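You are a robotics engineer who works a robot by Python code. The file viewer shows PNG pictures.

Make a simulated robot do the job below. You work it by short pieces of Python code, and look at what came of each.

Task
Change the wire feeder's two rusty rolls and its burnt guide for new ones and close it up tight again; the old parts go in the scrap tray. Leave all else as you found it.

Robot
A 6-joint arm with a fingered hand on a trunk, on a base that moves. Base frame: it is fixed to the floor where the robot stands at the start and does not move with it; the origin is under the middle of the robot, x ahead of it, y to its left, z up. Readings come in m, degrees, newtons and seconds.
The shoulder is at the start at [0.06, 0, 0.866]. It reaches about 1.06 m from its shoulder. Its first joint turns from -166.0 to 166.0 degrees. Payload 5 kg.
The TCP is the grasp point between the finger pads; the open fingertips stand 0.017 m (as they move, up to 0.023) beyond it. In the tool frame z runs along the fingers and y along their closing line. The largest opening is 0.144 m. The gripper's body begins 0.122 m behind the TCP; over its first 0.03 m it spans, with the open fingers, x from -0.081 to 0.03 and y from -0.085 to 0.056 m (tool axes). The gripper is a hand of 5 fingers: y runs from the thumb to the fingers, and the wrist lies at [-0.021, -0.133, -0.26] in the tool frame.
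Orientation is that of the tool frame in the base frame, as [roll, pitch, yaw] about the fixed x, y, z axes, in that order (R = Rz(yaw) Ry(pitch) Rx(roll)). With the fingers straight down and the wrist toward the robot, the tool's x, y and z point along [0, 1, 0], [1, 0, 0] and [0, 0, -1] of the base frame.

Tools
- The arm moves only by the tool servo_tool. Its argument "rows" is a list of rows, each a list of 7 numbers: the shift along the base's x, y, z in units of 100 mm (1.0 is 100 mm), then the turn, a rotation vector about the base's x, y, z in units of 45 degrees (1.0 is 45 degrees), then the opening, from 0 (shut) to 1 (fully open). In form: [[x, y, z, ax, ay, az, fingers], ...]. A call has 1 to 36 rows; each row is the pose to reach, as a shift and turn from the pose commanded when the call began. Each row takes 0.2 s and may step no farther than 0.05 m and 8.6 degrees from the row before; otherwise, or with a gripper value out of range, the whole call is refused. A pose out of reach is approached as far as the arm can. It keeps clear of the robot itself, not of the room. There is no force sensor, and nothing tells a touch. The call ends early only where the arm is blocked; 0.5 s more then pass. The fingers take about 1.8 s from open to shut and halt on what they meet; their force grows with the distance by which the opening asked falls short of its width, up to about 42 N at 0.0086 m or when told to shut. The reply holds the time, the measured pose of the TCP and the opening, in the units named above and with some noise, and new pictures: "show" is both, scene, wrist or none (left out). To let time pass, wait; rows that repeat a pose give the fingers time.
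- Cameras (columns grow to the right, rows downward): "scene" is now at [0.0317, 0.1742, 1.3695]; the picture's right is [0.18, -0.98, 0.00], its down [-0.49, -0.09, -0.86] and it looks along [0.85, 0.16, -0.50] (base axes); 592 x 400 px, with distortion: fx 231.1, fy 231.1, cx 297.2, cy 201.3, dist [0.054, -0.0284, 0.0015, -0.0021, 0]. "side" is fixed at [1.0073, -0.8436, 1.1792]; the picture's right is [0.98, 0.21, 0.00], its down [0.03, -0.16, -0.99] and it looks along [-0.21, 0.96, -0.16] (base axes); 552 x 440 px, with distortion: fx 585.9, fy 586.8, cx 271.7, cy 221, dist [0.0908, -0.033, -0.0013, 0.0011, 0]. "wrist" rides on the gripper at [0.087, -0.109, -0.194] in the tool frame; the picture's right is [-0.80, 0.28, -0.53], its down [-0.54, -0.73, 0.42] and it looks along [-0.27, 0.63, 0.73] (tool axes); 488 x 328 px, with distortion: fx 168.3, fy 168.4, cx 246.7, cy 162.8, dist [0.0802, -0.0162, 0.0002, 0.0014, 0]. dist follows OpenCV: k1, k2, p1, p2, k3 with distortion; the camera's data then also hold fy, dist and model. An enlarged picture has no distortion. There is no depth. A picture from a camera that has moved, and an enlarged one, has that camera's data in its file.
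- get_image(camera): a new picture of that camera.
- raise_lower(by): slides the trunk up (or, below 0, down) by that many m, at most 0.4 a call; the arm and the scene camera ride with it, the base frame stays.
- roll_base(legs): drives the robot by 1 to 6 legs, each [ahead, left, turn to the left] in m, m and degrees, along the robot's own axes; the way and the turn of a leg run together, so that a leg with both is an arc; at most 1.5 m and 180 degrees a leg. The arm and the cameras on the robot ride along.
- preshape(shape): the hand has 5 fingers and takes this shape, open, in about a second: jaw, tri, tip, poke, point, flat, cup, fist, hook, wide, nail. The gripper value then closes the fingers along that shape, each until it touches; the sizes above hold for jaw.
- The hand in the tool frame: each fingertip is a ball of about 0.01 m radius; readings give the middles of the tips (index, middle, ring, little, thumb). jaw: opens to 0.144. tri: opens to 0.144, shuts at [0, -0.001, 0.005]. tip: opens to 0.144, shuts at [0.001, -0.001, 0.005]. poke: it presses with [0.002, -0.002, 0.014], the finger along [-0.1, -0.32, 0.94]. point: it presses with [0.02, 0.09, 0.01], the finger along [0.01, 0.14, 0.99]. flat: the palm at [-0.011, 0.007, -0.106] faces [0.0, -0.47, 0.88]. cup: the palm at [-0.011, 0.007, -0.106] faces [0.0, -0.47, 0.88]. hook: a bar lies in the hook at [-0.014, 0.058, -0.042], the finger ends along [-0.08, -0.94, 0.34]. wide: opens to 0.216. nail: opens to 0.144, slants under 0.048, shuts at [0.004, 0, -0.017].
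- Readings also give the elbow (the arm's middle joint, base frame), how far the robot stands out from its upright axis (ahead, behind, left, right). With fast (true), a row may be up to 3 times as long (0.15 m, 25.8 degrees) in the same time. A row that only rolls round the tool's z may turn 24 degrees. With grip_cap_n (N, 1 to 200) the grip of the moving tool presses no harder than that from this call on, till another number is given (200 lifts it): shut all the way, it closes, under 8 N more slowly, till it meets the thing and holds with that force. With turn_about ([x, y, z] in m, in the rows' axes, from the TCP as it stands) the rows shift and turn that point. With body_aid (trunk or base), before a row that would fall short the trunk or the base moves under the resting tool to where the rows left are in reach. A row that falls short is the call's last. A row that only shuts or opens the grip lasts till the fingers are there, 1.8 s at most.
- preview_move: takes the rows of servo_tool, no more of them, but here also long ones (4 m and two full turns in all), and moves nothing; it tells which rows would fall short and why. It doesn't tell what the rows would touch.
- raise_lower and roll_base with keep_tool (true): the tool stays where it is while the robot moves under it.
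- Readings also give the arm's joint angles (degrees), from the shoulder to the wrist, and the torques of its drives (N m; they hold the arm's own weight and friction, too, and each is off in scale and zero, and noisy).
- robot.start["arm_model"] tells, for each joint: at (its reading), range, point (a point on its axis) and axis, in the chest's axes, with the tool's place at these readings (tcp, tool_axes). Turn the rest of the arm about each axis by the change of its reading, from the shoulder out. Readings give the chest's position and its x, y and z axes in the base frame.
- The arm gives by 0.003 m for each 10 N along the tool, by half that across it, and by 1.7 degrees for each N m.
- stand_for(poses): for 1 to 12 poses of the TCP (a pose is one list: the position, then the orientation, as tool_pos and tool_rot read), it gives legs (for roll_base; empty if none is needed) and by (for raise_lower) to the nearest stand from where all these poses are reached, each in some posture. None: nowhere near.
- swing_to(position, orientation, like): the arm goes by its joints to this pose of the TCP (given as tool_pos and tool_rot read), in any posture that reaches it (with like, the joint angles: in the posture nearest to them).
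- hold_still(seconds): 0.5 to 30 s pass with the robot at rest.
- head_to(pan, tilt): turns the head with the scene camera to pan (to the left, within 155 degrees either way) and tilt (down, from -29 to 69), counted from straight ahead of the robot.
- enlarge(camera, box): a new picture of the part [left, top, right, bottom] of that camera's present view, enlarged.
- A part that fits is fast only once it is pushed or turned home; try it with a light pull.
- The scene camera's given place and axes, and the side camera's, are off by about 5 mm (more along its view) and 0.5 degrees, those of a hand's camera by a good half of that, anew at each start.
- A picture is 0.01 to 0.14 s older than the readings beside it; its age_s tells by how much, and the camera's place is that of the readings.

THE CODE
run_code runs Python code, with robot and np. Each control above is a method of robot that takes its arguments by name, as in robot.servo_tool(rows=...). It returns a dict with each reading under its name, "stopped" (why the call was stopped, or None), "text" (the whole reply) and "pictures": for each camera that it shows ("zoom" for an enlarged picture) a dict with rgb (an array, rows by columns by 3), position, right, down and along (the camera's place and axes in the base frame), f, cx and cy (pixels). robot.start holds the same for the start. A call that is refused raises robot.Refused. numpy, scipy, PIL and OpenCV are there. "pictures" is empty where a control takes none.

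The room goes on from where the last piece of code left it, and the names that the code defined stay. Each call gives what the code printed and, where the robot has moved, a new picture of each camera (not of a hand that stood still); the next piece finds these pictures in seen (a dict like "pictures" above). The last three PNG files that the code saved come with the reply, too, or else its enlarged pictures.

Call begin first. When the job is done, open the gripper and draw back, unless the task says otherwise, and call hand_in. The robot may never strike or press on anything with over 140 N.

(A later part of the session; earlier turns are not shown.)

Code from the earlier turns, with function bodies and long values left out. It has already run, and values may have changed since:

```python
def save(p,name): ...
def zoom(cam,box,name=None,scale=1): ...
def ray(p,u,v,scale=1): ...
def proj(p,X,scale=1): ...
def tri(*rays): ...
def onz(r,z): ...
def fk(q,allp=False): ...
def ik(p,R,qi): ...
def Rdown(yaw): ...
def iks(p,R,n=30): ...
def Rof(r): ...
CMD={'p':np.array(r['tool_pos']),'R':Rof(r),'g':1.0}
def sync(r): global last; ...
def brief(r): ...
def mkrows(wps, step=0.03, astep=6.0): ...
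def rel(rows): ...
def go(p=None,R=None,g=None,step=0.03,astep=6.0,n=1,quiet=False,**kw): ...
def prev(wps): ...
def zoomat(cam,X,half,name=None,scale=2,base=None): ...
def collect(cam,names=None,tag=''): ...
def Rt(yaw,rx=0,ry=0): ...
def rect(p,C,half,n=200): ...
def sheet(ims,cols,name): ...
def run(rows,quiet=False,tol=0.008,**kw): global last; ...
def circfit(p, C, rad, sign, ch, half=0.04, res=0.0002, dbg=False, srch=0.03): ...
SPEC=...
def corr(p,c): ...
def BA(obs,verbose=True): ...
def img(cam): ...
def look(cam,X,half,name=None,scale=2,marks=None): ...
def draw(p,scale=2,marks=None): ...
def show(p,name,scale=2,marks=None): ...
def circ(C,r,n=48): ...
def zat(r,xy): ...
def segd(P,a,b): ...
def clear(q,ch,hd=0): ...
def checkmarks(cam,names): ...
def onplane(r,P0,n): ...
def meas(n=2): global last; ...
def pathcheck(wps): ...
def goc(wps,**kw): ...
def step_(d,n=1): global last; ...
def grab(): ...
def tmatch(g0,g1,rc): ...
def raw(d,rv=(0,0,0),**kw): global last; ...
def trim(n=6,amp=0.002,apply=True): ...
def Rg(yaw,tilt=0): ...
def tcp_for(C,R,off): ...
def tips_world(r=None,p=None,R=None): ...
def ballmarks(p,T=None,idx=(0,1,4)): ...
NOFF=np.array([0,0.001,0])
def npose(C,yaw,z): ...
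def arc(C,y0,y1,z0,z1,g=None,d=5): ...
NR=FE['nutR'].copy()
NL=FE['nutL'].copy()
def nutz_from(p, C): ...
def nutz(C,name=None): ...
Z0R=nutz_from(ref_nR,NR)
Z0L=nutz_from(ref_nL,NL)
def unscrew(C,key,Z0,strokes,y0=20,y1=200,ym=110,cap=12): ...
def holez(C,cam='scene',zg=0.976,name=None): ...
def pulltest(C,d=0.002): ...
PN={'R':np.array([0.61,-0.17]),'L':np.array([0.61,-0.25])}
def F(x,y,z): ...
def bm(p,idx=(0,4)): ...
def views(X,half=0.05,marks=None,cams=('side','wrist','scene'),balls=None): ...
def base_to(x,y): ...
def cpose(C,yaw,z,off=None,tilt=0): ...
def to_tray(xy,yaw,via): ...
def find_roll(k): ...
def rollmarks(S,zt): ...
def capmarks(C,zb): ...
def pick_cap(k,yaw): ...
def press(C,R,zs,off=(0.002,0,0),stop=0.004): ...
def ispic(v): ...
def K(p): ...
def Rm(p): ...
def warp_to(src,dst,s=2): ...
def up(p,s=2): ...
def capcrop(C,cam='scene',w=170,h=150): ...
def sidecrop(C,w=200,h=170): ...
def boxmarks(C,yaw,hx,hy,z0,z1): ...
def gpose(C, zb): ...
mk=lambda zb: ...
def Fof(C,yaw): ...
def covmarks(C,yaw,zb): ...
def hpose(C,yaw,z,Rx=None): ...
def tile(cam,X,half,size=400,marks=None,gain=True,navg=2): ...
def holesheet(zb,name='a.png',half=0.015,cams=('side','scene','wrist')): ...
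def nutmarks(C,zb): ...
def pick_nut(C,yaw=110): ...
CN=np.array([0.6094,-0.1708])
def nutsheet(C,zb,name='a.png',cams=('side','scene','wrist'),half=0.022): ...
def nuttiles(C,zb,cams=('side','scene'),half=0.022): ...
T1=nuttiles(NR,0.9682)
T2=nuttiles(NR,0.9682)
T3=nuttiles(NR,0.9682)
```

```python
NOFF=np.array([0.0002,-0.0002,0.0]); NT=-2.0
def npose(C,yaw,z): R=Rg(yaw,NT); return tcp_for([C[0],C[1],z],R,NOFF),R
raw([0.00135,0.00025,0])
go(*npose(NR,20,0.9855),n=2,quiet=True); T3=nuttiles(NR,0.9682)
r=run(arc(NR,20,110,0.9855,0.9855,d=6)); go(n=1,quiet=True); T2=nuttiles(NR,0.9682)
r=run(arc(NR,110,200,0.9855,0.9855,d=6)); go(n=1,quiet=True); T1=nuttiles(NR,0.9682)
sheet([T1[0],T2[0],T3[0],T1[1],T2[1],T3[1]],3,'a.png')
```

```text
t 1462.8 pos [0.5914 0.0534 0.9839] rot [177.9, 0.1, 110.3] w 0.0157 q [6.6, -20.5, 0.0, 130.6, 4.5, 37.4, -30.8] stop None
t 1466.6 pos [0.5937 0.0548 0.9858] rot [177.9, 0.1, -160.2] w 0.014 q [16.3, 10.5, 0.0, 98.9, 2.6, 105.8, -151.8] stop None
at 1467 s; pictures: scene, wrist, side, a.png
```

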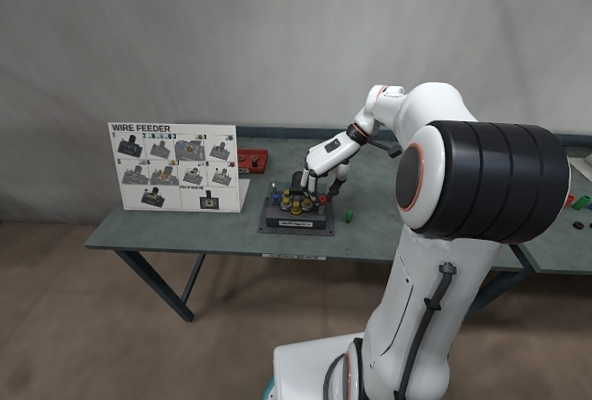

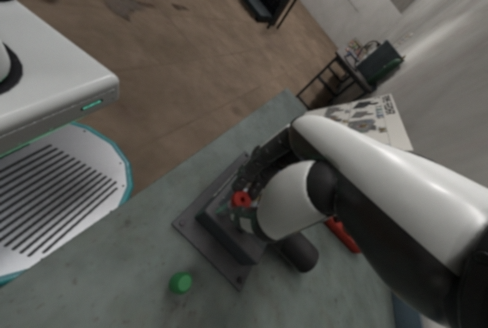

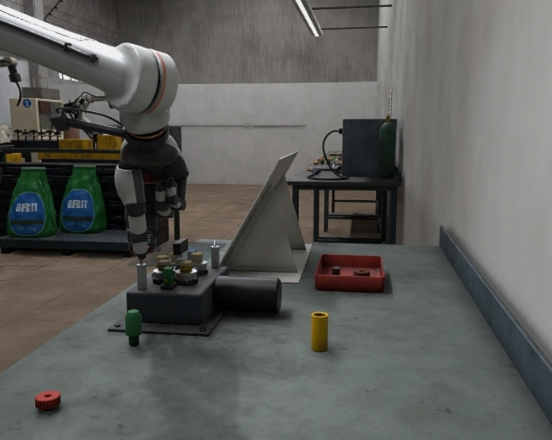

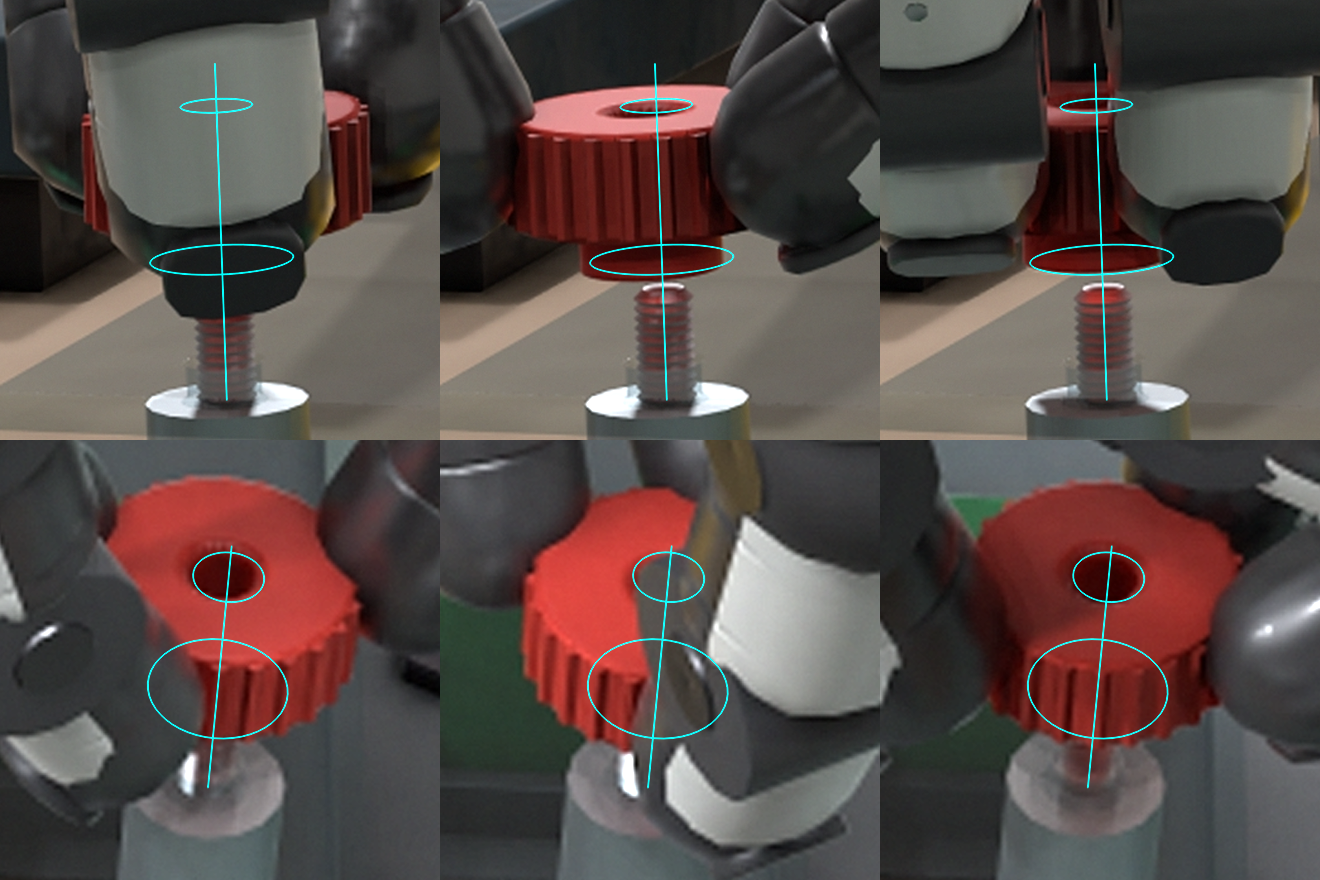

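```python
raw([-0.0008,-0.0003,0])
for z in (0.984,0.9825,0.981,0.9795):
    r=go(*npose(NR,200,z),step=0.002,n=2,quiet=True,grip_cap_n=12); e=(np.array(r['tool_pos'])-CMD['p']); print(z,(e*1e3).round(1),r['tool_rot'],r['joint torques'],r['grip_width'])
T1=nuttiles(NR,0.9625)
r=run(arc(NR,200,155,0.9795,0.9794,d=5)); raw([0.0008,0.0003,0])
r=run(arc(NR,155,110,0.9794,0.9792,d=5)); print(r['joint torques']); T2=nuttiles(NR,0.9625); print('h',(nutz(NR)-Z0R)*1e3)
r=run(arc(NR,110,20,0.9792,0.979,d=5)); print(r['joint torques']); T3=nuttiles(NR,0.9625)
sheet([T1[0],T2[0],T3[0],T1[1],T2[1],T3[1]],3,'a.png')
```

```text
0.984 [-0.1  0.8 -0.2] [177.9, -0.2, -159.7] [-1.09, -21.63, 0.07, -14.66, 1.89, 1.91, 0.3] 0.0146
0.9825 [-1.6  0.6 -1. ] [177.9, -0.2, -159.7] [-0.49, -21.33, 0.27, -13.82, 1.67, 1.96, 0.31] 0.0141
0.981 [-1.4  0.6  0.2] [177.9, -0.2, -159.7] [0.14, -21.81, 0.19, -13.57, 1.44, 1.89, 0.24] 0.0142
0.9795 [-0.1 -0.  -0.2] [177.9, -0.2, -159.7] [0.37, -20.78, 0.3, -13.01, 1.25, 1.54, 0.26] 0.0158
t 1472.1 pos [0.5926 0.0543 0.979 ] rot [177.8, -0.3, 155.0] w 0.0162 q [18.5, -6.1, 0.0, 118.6, 23.9, 70.0, -107.6] stop None
t 1474.6 pos [0.5928 0.0546 0.9801] rot [177.8, -0.2, 110.1] w 0.0162 q [6.6, -20.2, 0.0, 131.2, 5.2, 36.2, -30.7] stop None
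[0.11, -11.71, -0.03, -16.22, -0.19, -1.51, 0.07]
h 4.599999999999493
t 1478.6 pos [0.593  0.0527 0.9804] rot [177.7, -0.2, 20.0] w 0.015 q [-18.4, 0.7, 0.0, 111.4, -68.1, 97.2, 85.1] stop None
[-0.99, -17.1, 0.36, -13.1, -1.77, 0.4, 0.11]
at 1479 s; pictures: scene, wrist, side, a.png
```

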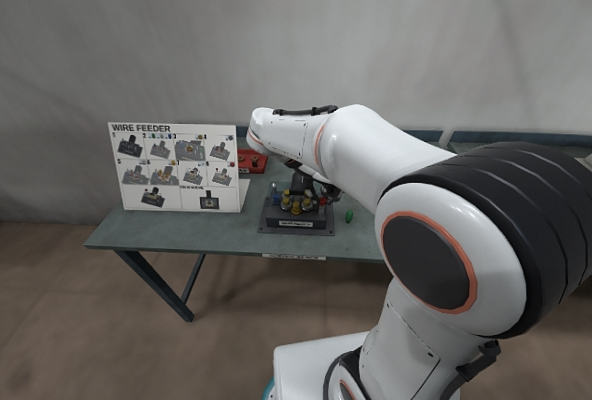

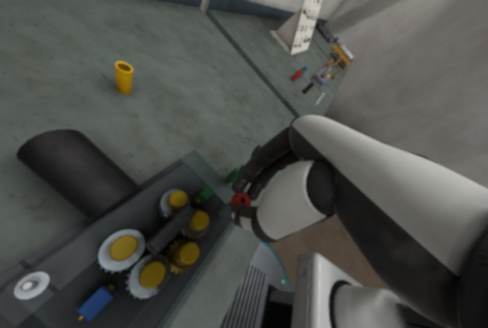

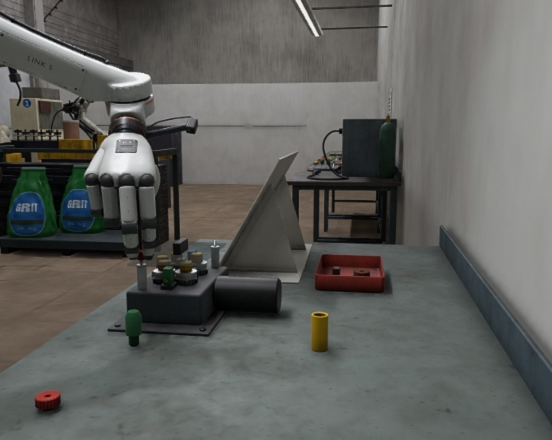

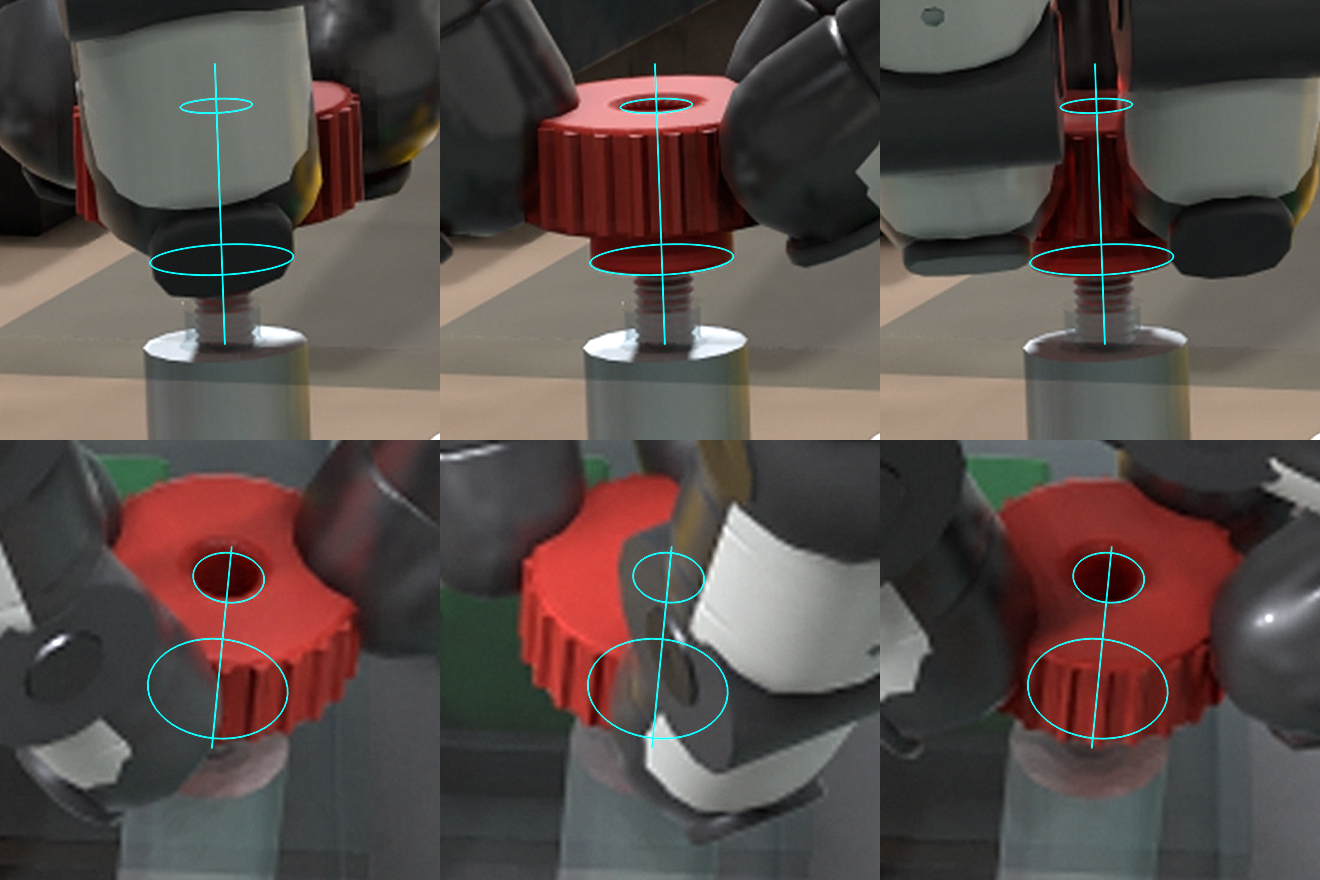

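```python
def screw(C,Z0,strokes,y0=200,y1=20,ym=110,cap=12,hstop=0.0004):
    for k in range(strokes):
        z=CMD['p'][2]
        go(g=0.28,quiet=True); run(arc(C,y1,ym,z,z,d=7),quiet=True)
        h=nutz(C)-Z0; z1=0.9752+h
        run(arc(C,ym,y0,z,z1,d=7),quiet=True)
        if h<hstop: print('h %.2f: near the seat'%(h*1e3)); return h
        go(g=0.0,grip_cap_n=cap,quiet=True); go(n=1,quiet=True)
        r=run(arc(C,y0,y1,z1,z1-0.0006,d=5),quiet=True)
        print('h before %.2f'%(h*1e3),'w',r['grip_width'],((np.array(r['tool_pos'])-CMD['p'])*1e3).round(1),r['tool_rot'],r['joint torques'])
screw(NR,Z0R,3)
T3=nuttiles(NR,0.961); sheet(T3,2,'a.png')
```

```text
h before 4.45 w 0.0172 [0.3 0.7 0. ] [178.0, -0.2, 20.1] [-0.67, -17.06, 0.3, -14.2, -2.78, -0.53, 0.31]
h before 3.75 w 0.0161 [ 0.2 -0.3  0.2] [177.8, 0.0, 20.1] [-1.67, -18.28, 0.45, -13.96, -2.01, -0.21, 0.3]
h before 3.45 w 0.0156 [ 1.   0.3 -0.2] [177.8, -0.4, 20.0] [-2.3, -17.25, 0.21, -15.44, -1.88, -0.25, 0.25]
at 1531 s; pictures: scene, wrist, side, a.png
```

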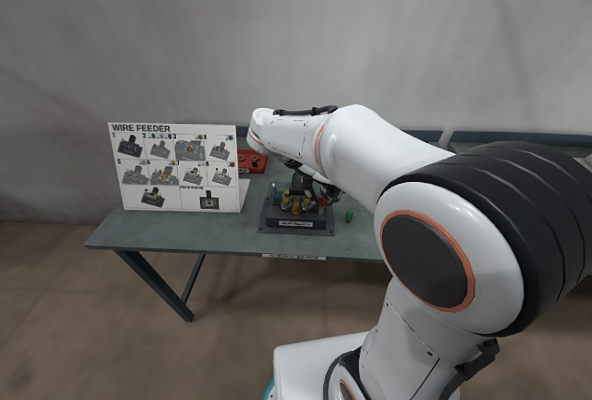

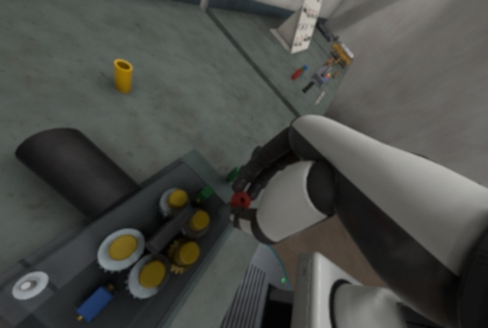

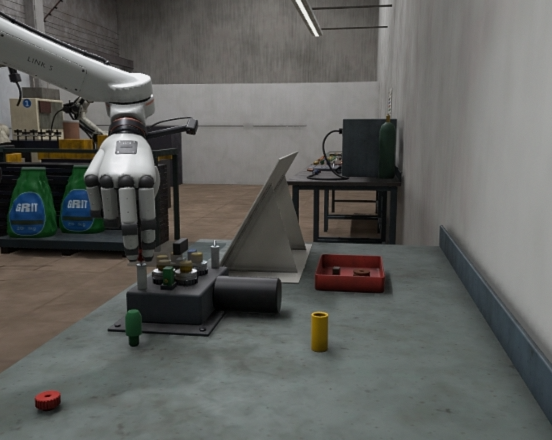

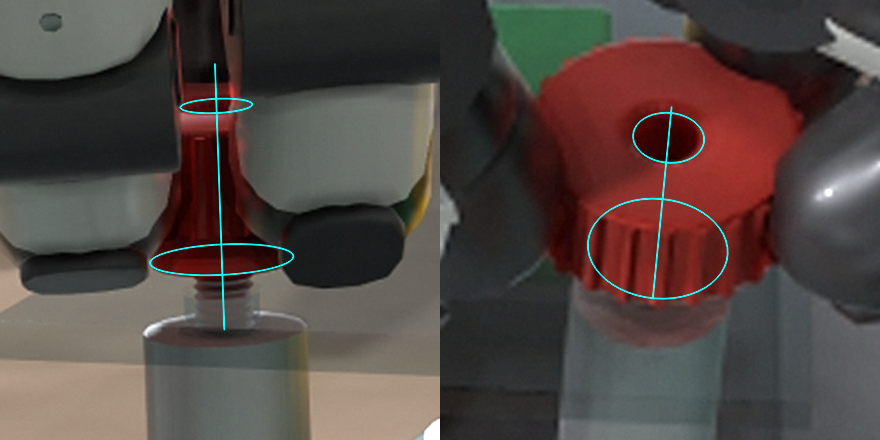

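```python
h=screw(NR,Z0R,7,hstop=0.0007)
print(h,CMD['g'])
T3=nuttiles(NR,0.9585); sheet(T3,2,'a.png')
```

```text
h before 2.70 w 0.0147 [ 0.8  0.6 -0.2] [178.0, 0.1, 20.0] [-0.07, -17.78, -0.29, -14.81, -2.97, -0.31, 0.28]
h before 2.40 w 0.0158 [-0.1 -0.4 -0. ] [177.6, -0.2, 20.1] [0.06, -17.89, 0.27, -14.93, -2.92, -0.45, 0.34]
h before 1.70 w 0.0175 [ 0.3  1.2 -0. ] [178.1, -0.2, 19.8] [-0.77, -16.96, 0.05, -15.03, -2.61, -1.01, 0.41]
h before 1.45 w 0.0184 [-0.2  0.9  0.7] [177.7, -0.1, 20.3] [-1.67, -18.38, 0.0, -15.87, -2.53, -1.06, 0.49]
h before 0.80 w 0.018 [-1.5 -0.5  0.4] [177.9, -0.2, 20.0] [-1.31, -19.07, -0.05, -16.29, -2.62, -0.73, 0.31]
h 0.55: near the seat
0.0005499999999999394 0.28
at 1627 s; pictures: scene, wrist, side, a.png
```

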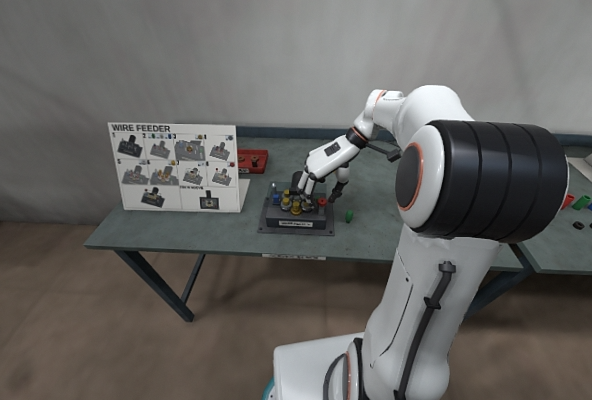

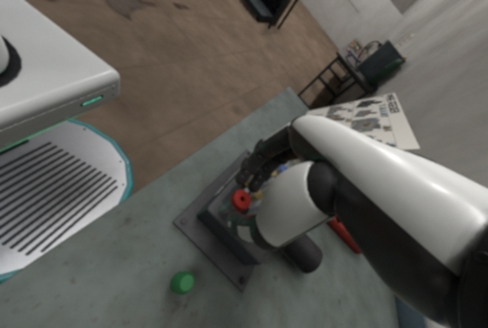

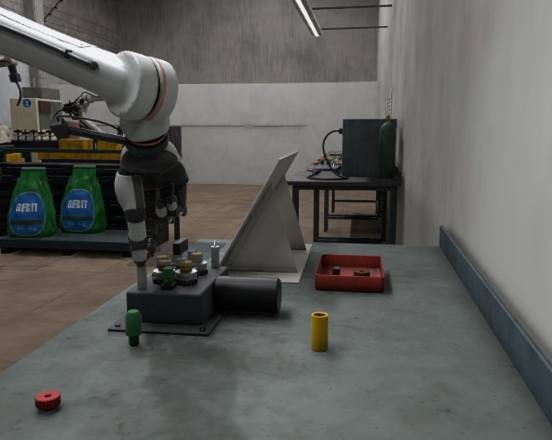

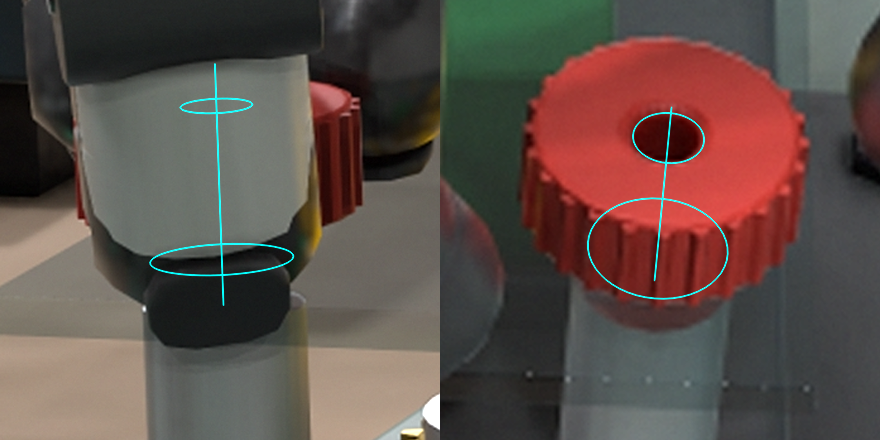

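```python
go(*npose(NR,200,1.02),step=0.01)
CN=np.array([0.610,-0.2495])
goc([(np.array([0.61,-0.12,1.02]),Rg(130,NT),0.3),(*npose(CN,110,1.0),None),(*npose(CN,110,0.92),None)]); trim()
VN=views(np.array([*CN,0.86]),0.04,nutmarks(CN,0.851),('side','scene','wrist'))
```

```text
t 1628.6 pos [0.5937 0.055  1.0191] rot [177.9, 0.0, -159.9] w 0.0411 q [16.3, 9.5, 0.0, 95.3, -0.2, 111.3, -151.8] stop None
ik err 0.0000 card clear 0.264 qmin [  19.   -8.    0.   98.    2.   54. -148.] qmax [ 53.   8.   0. 121.  33. 108. -95.]
t 1634.3 pos [ 0.6116 -0.2504  0.9205] rot [178.0, 0.0, 109.9] w 0.0425 q [53.1, 0.6, 0.0, 120.3, 32.6, 54.5, -102.0] stop None
trim [-1.7 -0.   0.1] [-0.01 -0.02  0.1 ]
at 1638 s; pictures: scene, wrist, side, a.png, b.png, c.png
```

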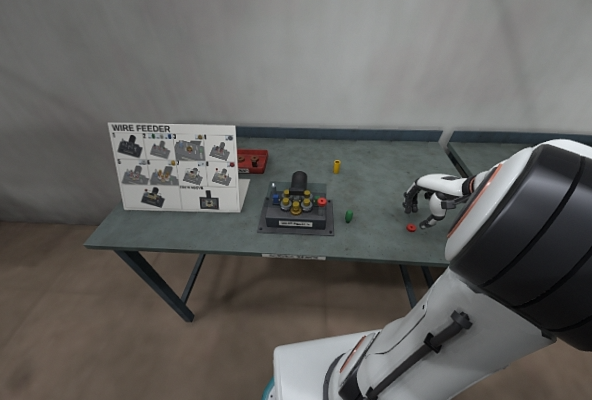

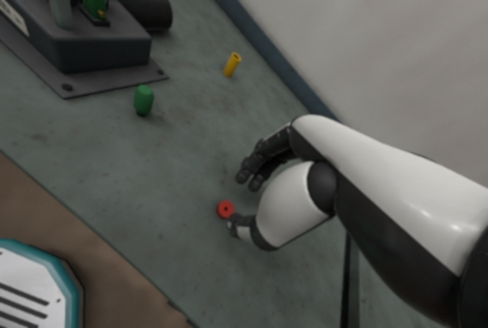

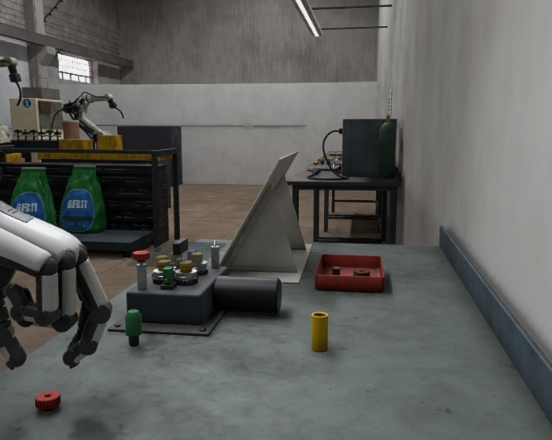

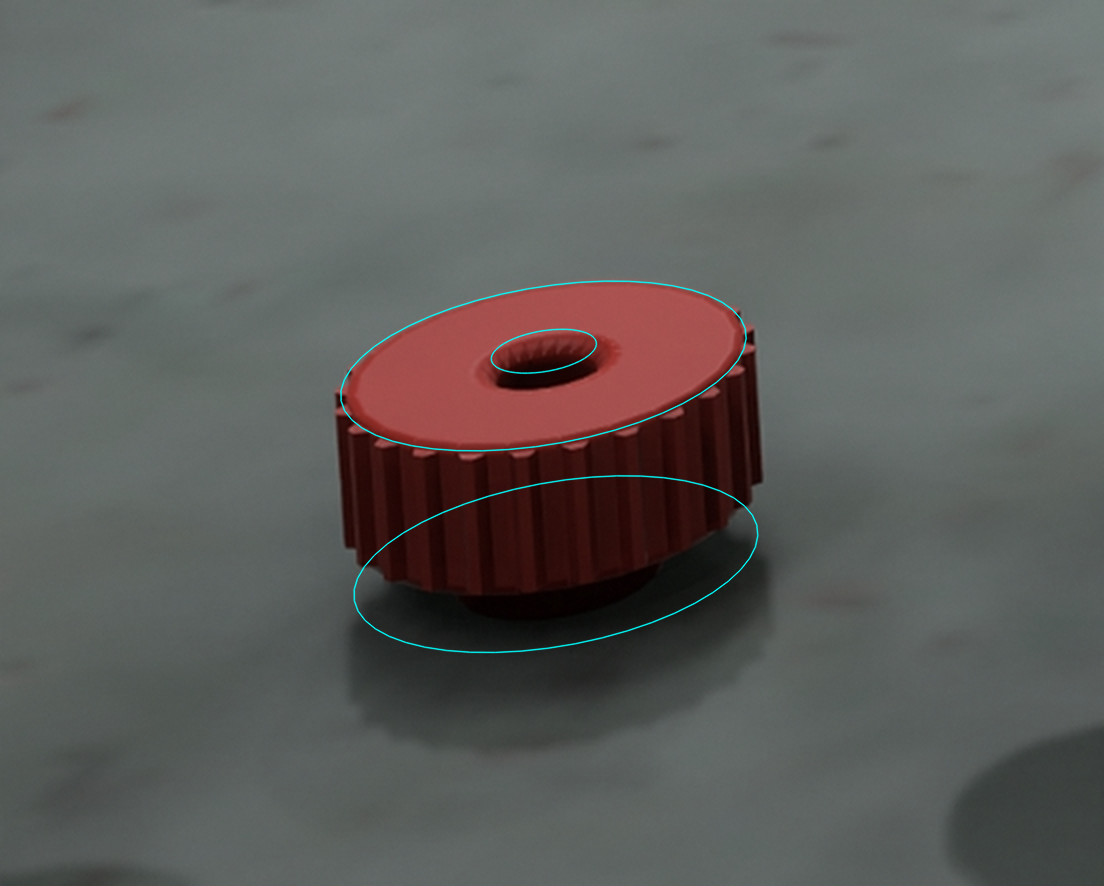

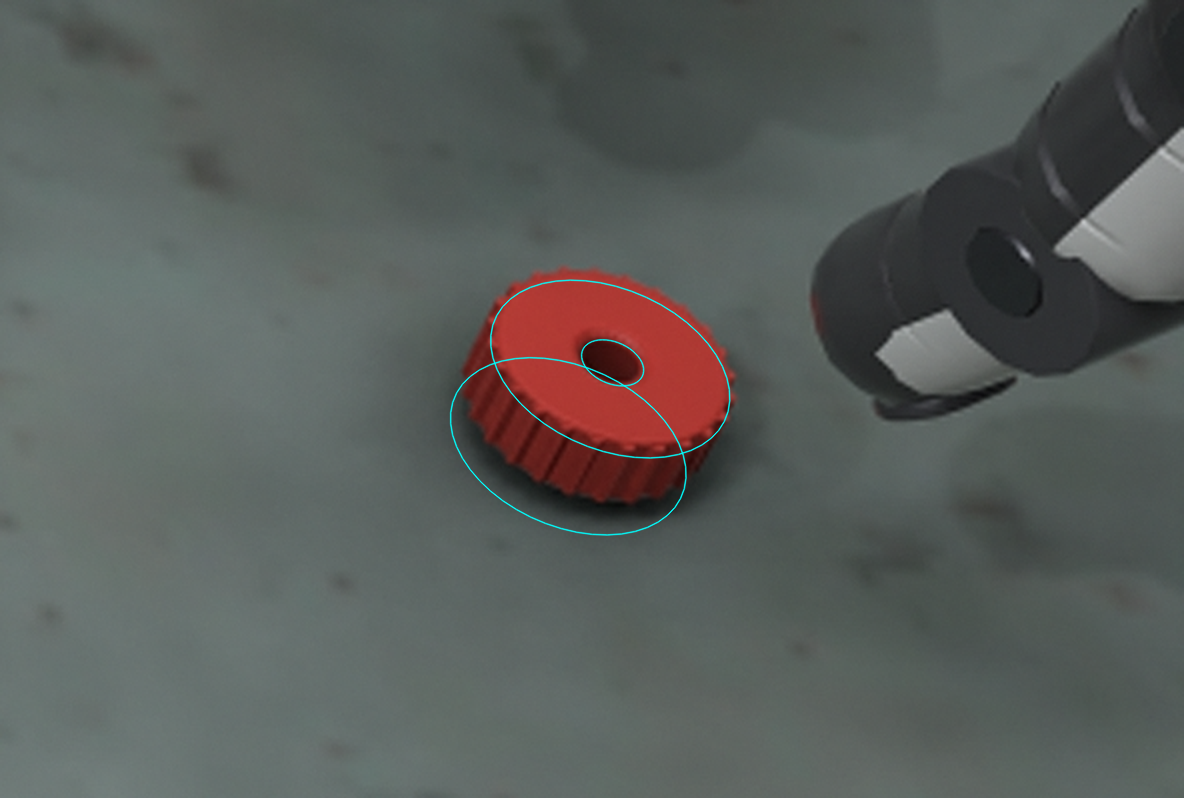

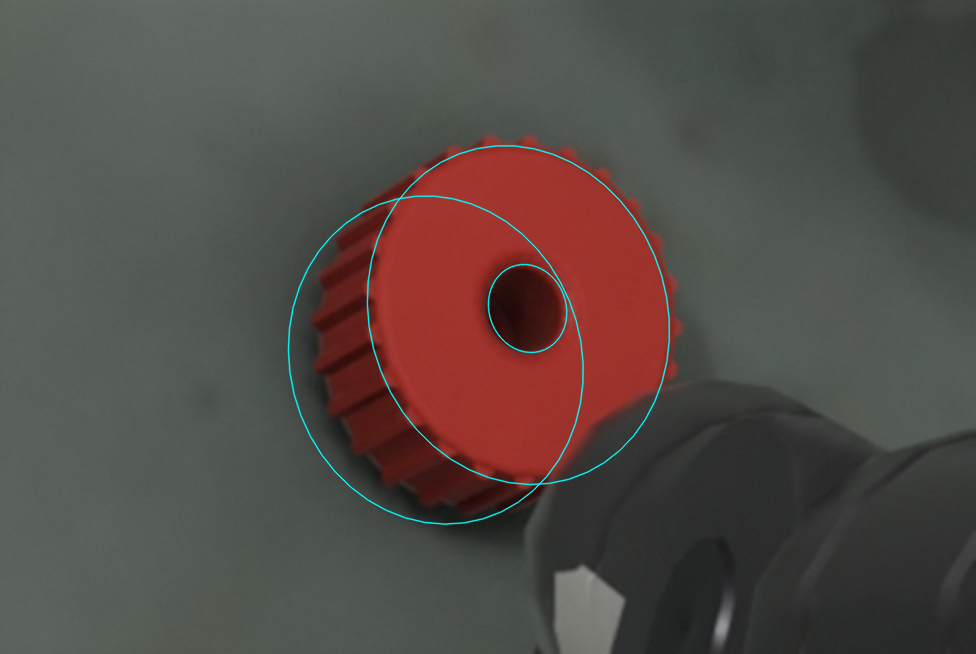

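```python
CN=np.array([0.6104,-0.2495])
pick_nut(CN)
look('side',np.array([*CN,0.875]),0.04,'c.png',marks=nutmarks(CN,0.8677))
go(*npose(CN,110,1.03),step=0.02)
print(pathcheck([(*npose(NL,110,1.03),None),(*npose(NL,110,0.9755),None),(*npose(NL,45,0.9755),None),(*npose(NL,135,0.9755),None),(*npose(NL,225,0.9755),None)]))
goc([(*npose(NL,110,1.03),None),(*npose(NL,110,0.995),None)],step=0.02); trim(8)
go(*npose(NL,110,0.986),step=0.003,n=2)
T2=nuttiles(NL,0.9687)
r=run(arc(NL,110,45,0.986,0.986,d=6)); go(n=1,quiet=True); T3=nuttiles(NL,0.9687)
r=run(arc(NL,45,225,0.986,0.986,d=6)); go(n=1,quiet=True); T1=nuttiles(NL,0.9687)
sheet([T1[0],T2[0],T3[0],T1[1],T2[1],T3[1]],3,'a.png')
```

```text
t 1639.7 pos [ 0.6097 -0.2476  0.8777] rot [178.1, 0.0, 109.9] w 0.0425 q [53.1, 3.7, 0.0, 123.3, 38.7, 49.8, -107.1] stop None
t 1640.6 pos [ 0.6108 -0.2493  0.8681] rot [178.1, 0.1, 109.9] w 0.0428 q [53.2, 4.8, 0.0, 123.7, 40.3, 48.7, -108.6] stop None
[-0.78, -19.98, -0.3, -13.16, 1.34, 0.78, 0.1]
t 1642.1 pos [ 0.6105 -0.2492  0.8678] rot [178.1, 0.1, 109.9] w 0.0189 q [53.2, 4.8, 0.0, 123.8, 40.3, 48.6, -108.7] stop None
t 1642.9 pos [ 0.6106 -0.2492  0.8679] rot [178.1, 0.1, 109.9] w 0.0185 q [53.2, 4.8, 0.0, 123.8, 40.4, 48.6, -108.7] stop None
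[[0.012, 0.0169, 0.0056], [-0.0121, 0.0169, 0.0045], [-0.0347, -0.0093, -0.0912], [-0.0526, -0.0094, -0.0979], [-0.0001, -0.0225, 0.004]]
t 1644.3 pos [ 0.6101 -0.2502  0.8851] rot [177.9, 0.0, 110.0] w 0.0185 q [53.2, 3.3, 0.0, 122.8, 37.8, 50.4, -106.5] stop None
t 1644.8 pos [ 0.6101 -0.2501  0.8851] rot [177.9, 0.0, 109.9] w 0.0185 q [53.2, 3.3, 0.0, 122.9, 37.9, 50.4, -106.5] stop None
[[0.0122, 0.0157, 0.0061], [-0.0127, 0.0174, 0.0052], [-0.0358, -0.0064, -0.0934], [-0.0519, -0.0071, -0.1], [0.0, -0.0218, 0.0039]]
t 1646.8 pos [ 0.609  -0.2491  1.0291] rot [177.9, 0.1, 109.9] w 0.0186 q [53.3, -5.3, 0.0, 110.8, 20.3, 68.2, -93.2] stop None
ik err 0.0000 card clear 0.061 qmin [ -28.  -15.    0.   62.  -67.   33. -160.] qmax [ 49.  37.   0. 120.  24. 123.  75.]
True
ik err 0.0000 card clear 0.066 qmin [-15. -15.   0. 106. -21.  37. -89.] qmax [ 49.   0.   0. 120.  20.  66.   8.]
t 1653.1 pos [0.6657 0.2227 0.9944] rot [177.9, 0.0, 109.9] w 0.0175 q [-14.3, 0.1, 0.0, 109.9, -20.9, 37.0, 7.7] stop None
trim [0.5 0.2 0.2] [ 0.02 -0.09  0.1 ]
t 1658.8 pos [0.6658 0.2232 0.9866] rot [178.1, 0.1, 110.4] w 0.0154 q [-14.2, 0.6, 0.0, 110.4, -20.2, 35.7, 7.2] stop None
t 1661.4 pos [0.6672 0.2241 0.9862] rot [178.0, -0.1, 45.0] w 0.0176 q [-28.2, 16.3, 0.0, 91.3, -67.0, 89.7, 73.6] stop None
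t 1668.1 pos [0.6676 0.2238 0.986 ] rot [177.7, 0.4, -134.8] w 0.0176 q [-2.5, 36.7, 0.0, 61.3, -8.8, 124.7, -160.8] stop None
at 1668 s; pictures: scene, wrist, side, c.png, a.png
```

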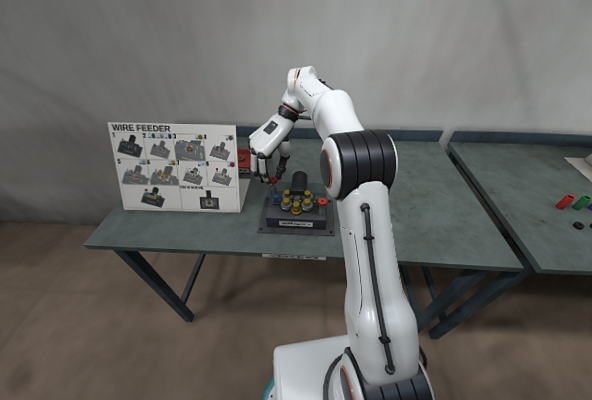

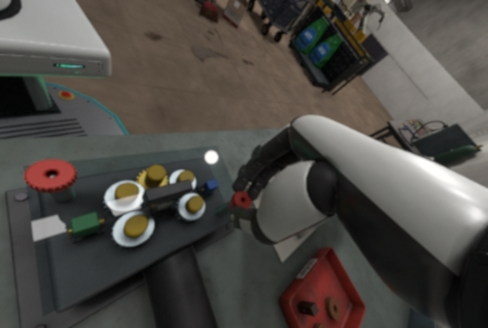

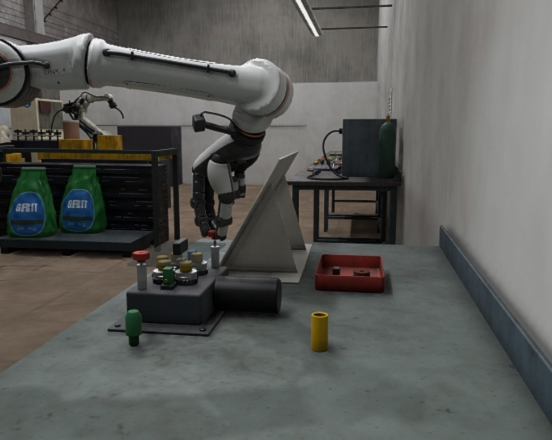

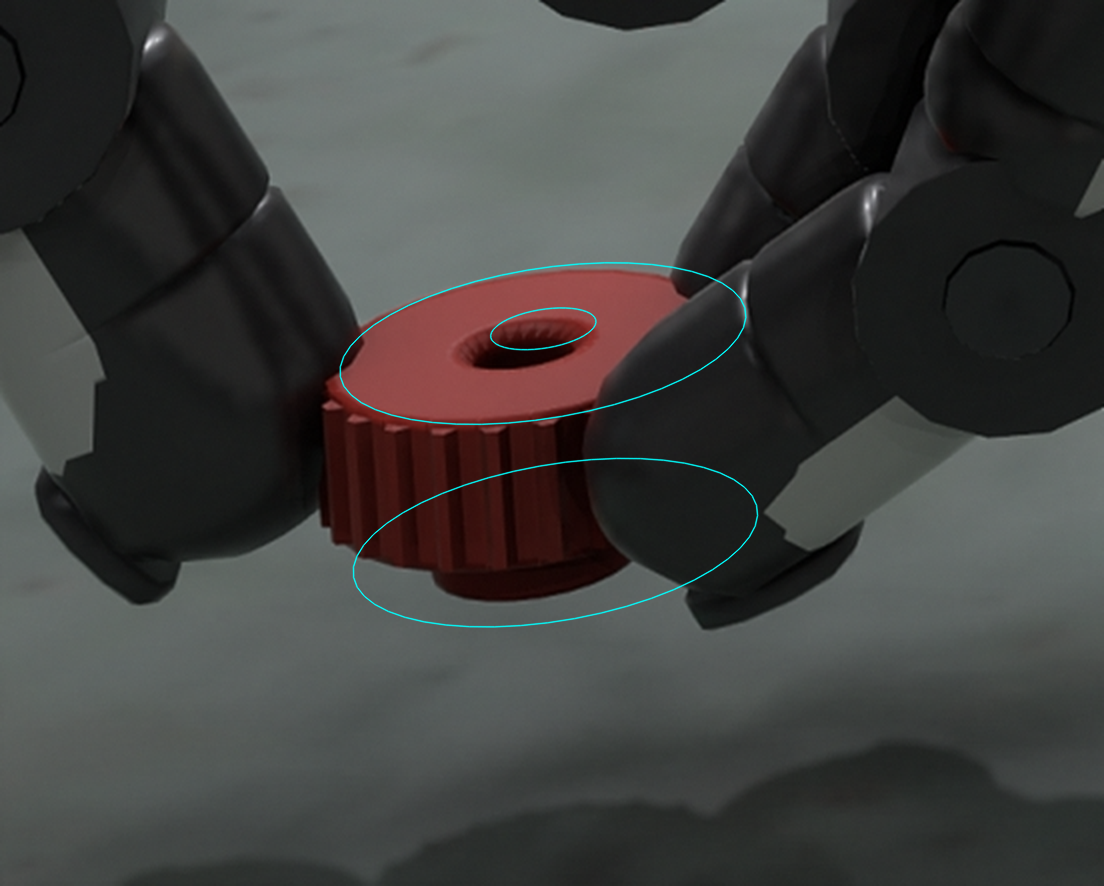

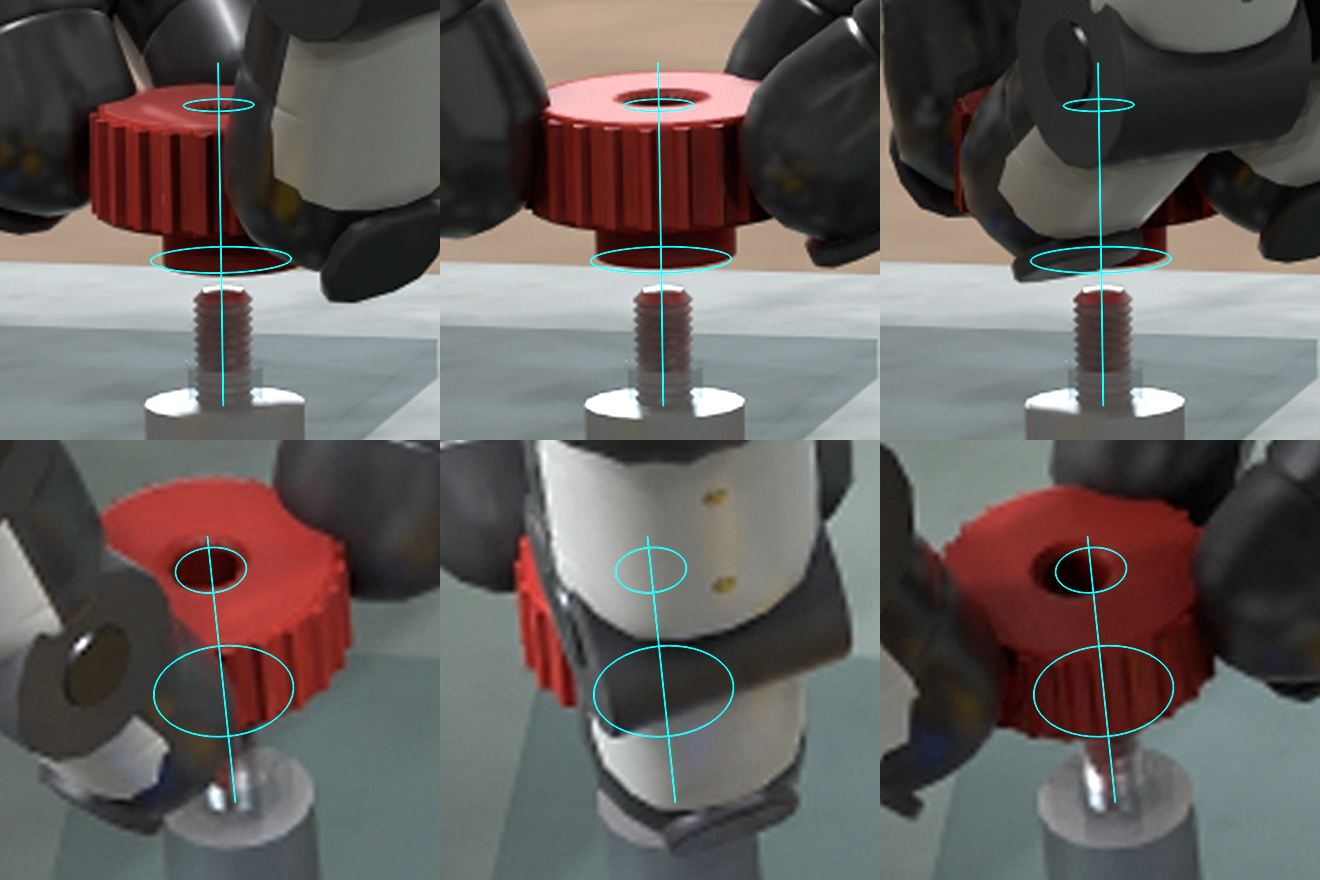

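```python
raw([-0.00085,-0.00105,0])
for z in (0.9845,):
    r=go(*npose(NL,225,z),step=0.002,n=2,quiet=True,grip_cap_n=12)
T0=nuttiles(NL,0.9672)
for z in (0.9825,0.981,0.9795):
    r=go(*npose(NL,225,z),step=0.002,n=2,quiet=True); e=(np.array(r['tool_pos'])-CMD['p']); print(z,(e*1e3).round(1),r['tool_rot'],r['joint torques'],r['grip_width'])
T1=nuttiles(NL,0.9625)
sheet([T0[0],T1[0],T0[1],T1[1]],2,'a.png')
print('h',(nutz(NL)-Z0L)*1e3)
```

```text
0.9825 [-0.3 -0.7 -0.6] [177.7, 0.3, -134.9] [-0.47, -31.36, 0.29, -13.93, 2.03, 2.07, 0.18] 0.0174
0.981 [ 0.4 -0.4  0.3] [177.7, 0.3, -134.9] [-1.0, -31.23, 0.25, -14.04, 2.01, 2.13, 0.22] 0.0174
0.9795 [-0.6 -0.   0.6] [177.7, 0.3, -134.9] [0.02, -31.04, 0.31, -14.04, 1.71, 1.94, 0.29] 0.0174
h 4.499999999999504
at 1672 s; pictures: scene, wrist, side, a.png
```

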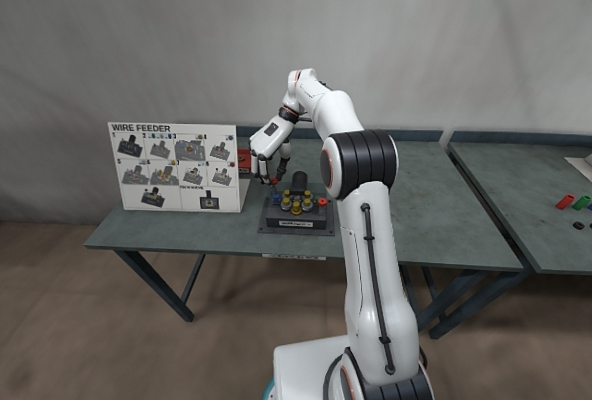

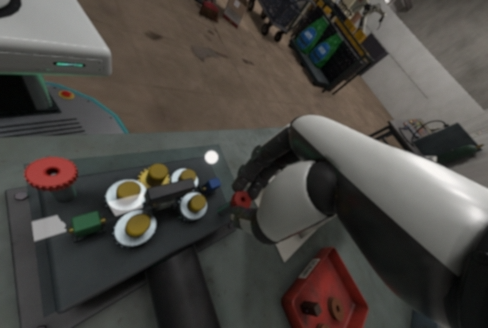

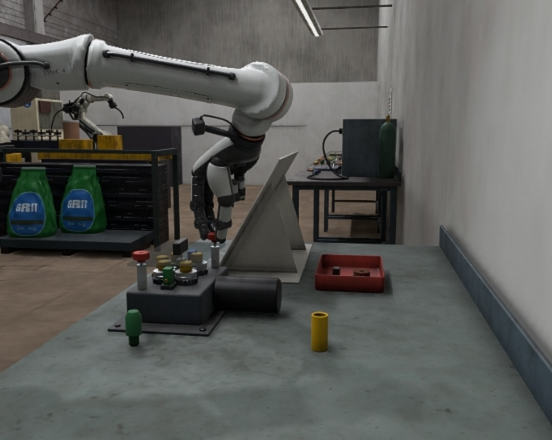

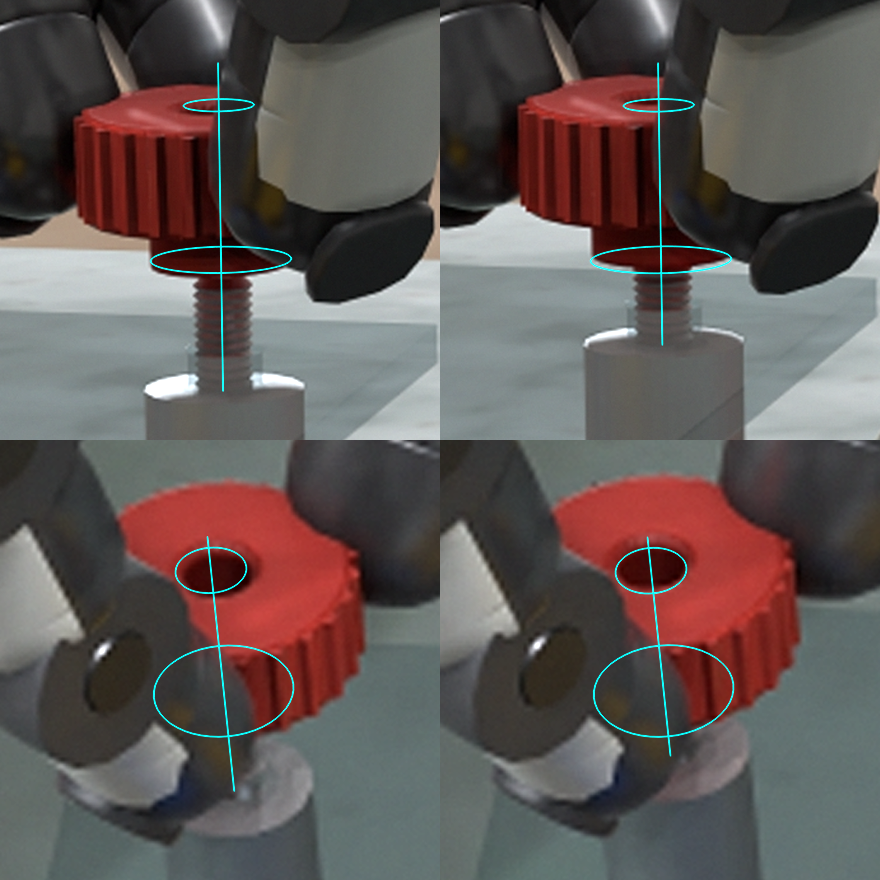

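```python
r=run(arc(NL,225,170,0.9795,0.9794,d=5)); raw([0.00085,0.0003,0])
r=run(arc(NL,170,110,0.9794,0.9792,d=5)); print(r['joint torques']); print('h',(nutz(NL)-Z0L)*1e3)
r=run(arc(NL,110,45,0.9792,0.979,d=5)); print(r['joint torques'])
screw(NL,Z0L,3,y0=225,y1=45)
T3=nuttiles(NL,0.961); sheet(T3,2,'a.png')
```

```text
t 1674.1 pos [0.6668 0.2234 0.9798] rot [177.8, -0.1, 170.0] w 0.018 q [-0.3, 14.1, 0.0, 95.2, 22.6, 69.6, -102.2] stop None
t 1677.4 pos [0.667  0.2228 0.9781] rot [177.9, 0.1, 110.2] w 0.0168 q [-14.2, 0.8, 0.0, 111.3, -20.7, 34.4, 8.7] stop None
[0.43, -20.16, -0.23, -17.2, -0.96, -2.28, 0.12]
h 4.499999999999504
t 1680.4 pos [0.6666 0.2228 0.978 ] rot [177.4, 0.0, 45.3] w 0.0183 q [-28.3, 16.4, 0.0, 92.2, -67.4, 88.9, 74.8] stop None
[-0.58, -25.0, -0.47, -15.8, -2.46, -0.26, 0.22]
h before 4.50 w 0.0159 [-0.2 -0.3 -0.4] [177.7, -0.2, 45.1] [-1.36, -24.18, -0.35, -16.05, -2.58, -0.91, 0.37]
h before 3.55 w 0.0185 [-0.8 -0.3 -1.2] [177.4, -0.2, 45.3] [-0.29, -24.95, -0.14, -16.19, -2.71, -0.89, 0.25]
h before 3.45 w 0.0168 [-0.6  0.3 -1.3] [177.7, 0.1, 45.2] [-0.99, -25.94, 0.22, -15.03, -2.5, -0.39, 0.22]
at 1735 s; pictures: scene, wrist, side, a.png
```

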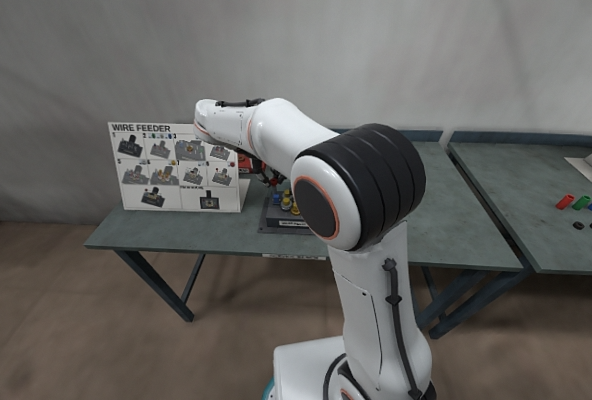

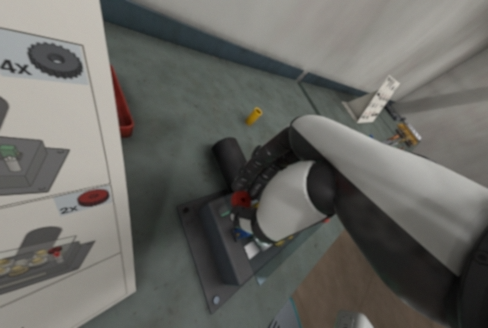

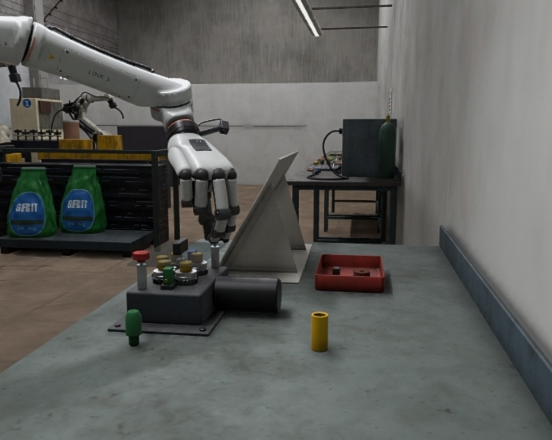

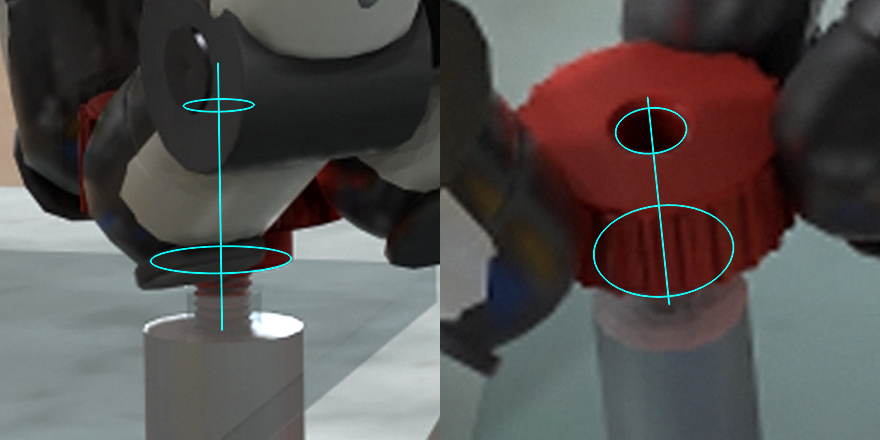

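```python
h=screw(NL,Z0L,7,y0=225,y1=45,hstop=0.0007)
print(h,CMD['g'])
T3=nuttiles(NL,0.9585); sheet(T3,2,'a.png')
```

```text
h before 2.55 w 0.0152 [ 0.9 -0.2  1.3] [177.7, -0.1, 45.4] [-1.83, -23.36, 0.23, -14.18, -2.1, -0.3, 0.17]
h before 2.55 w 0.0151 [0.1 0.1 0.6] [177.6, -0.2, 45.5] [-0.62, -24.25, -0.28, -16.17, -2.75, -0.87, 0.36]
h before 1.50 w 0.0157 [ 1.  -0.2 -0.9] [177.7, -0.2, 45.2] [-2.74, -25.67, -0.58, -16.43, -2.19, -0.79, 0.23]
h before 1.50 w 0.0161 [-0.3  0.2  1.2] [177.7, -0.1, 45.4] [-0.33, -25.86, 0.32, -16.45, -2.79, -0.88, 0.41]
h before 0.75 w 0.0164 [-0.2  1.2  1.3] [178.0, -0.2, 45.3] [-0.7, -25.1, -0.2, -16.25, -2.5, -1.17, 0.38]
h 0.60: near the seat
0.0005999999999999339 0.28
at 1833 s; pictures: scene, wrist, side, a.png
```

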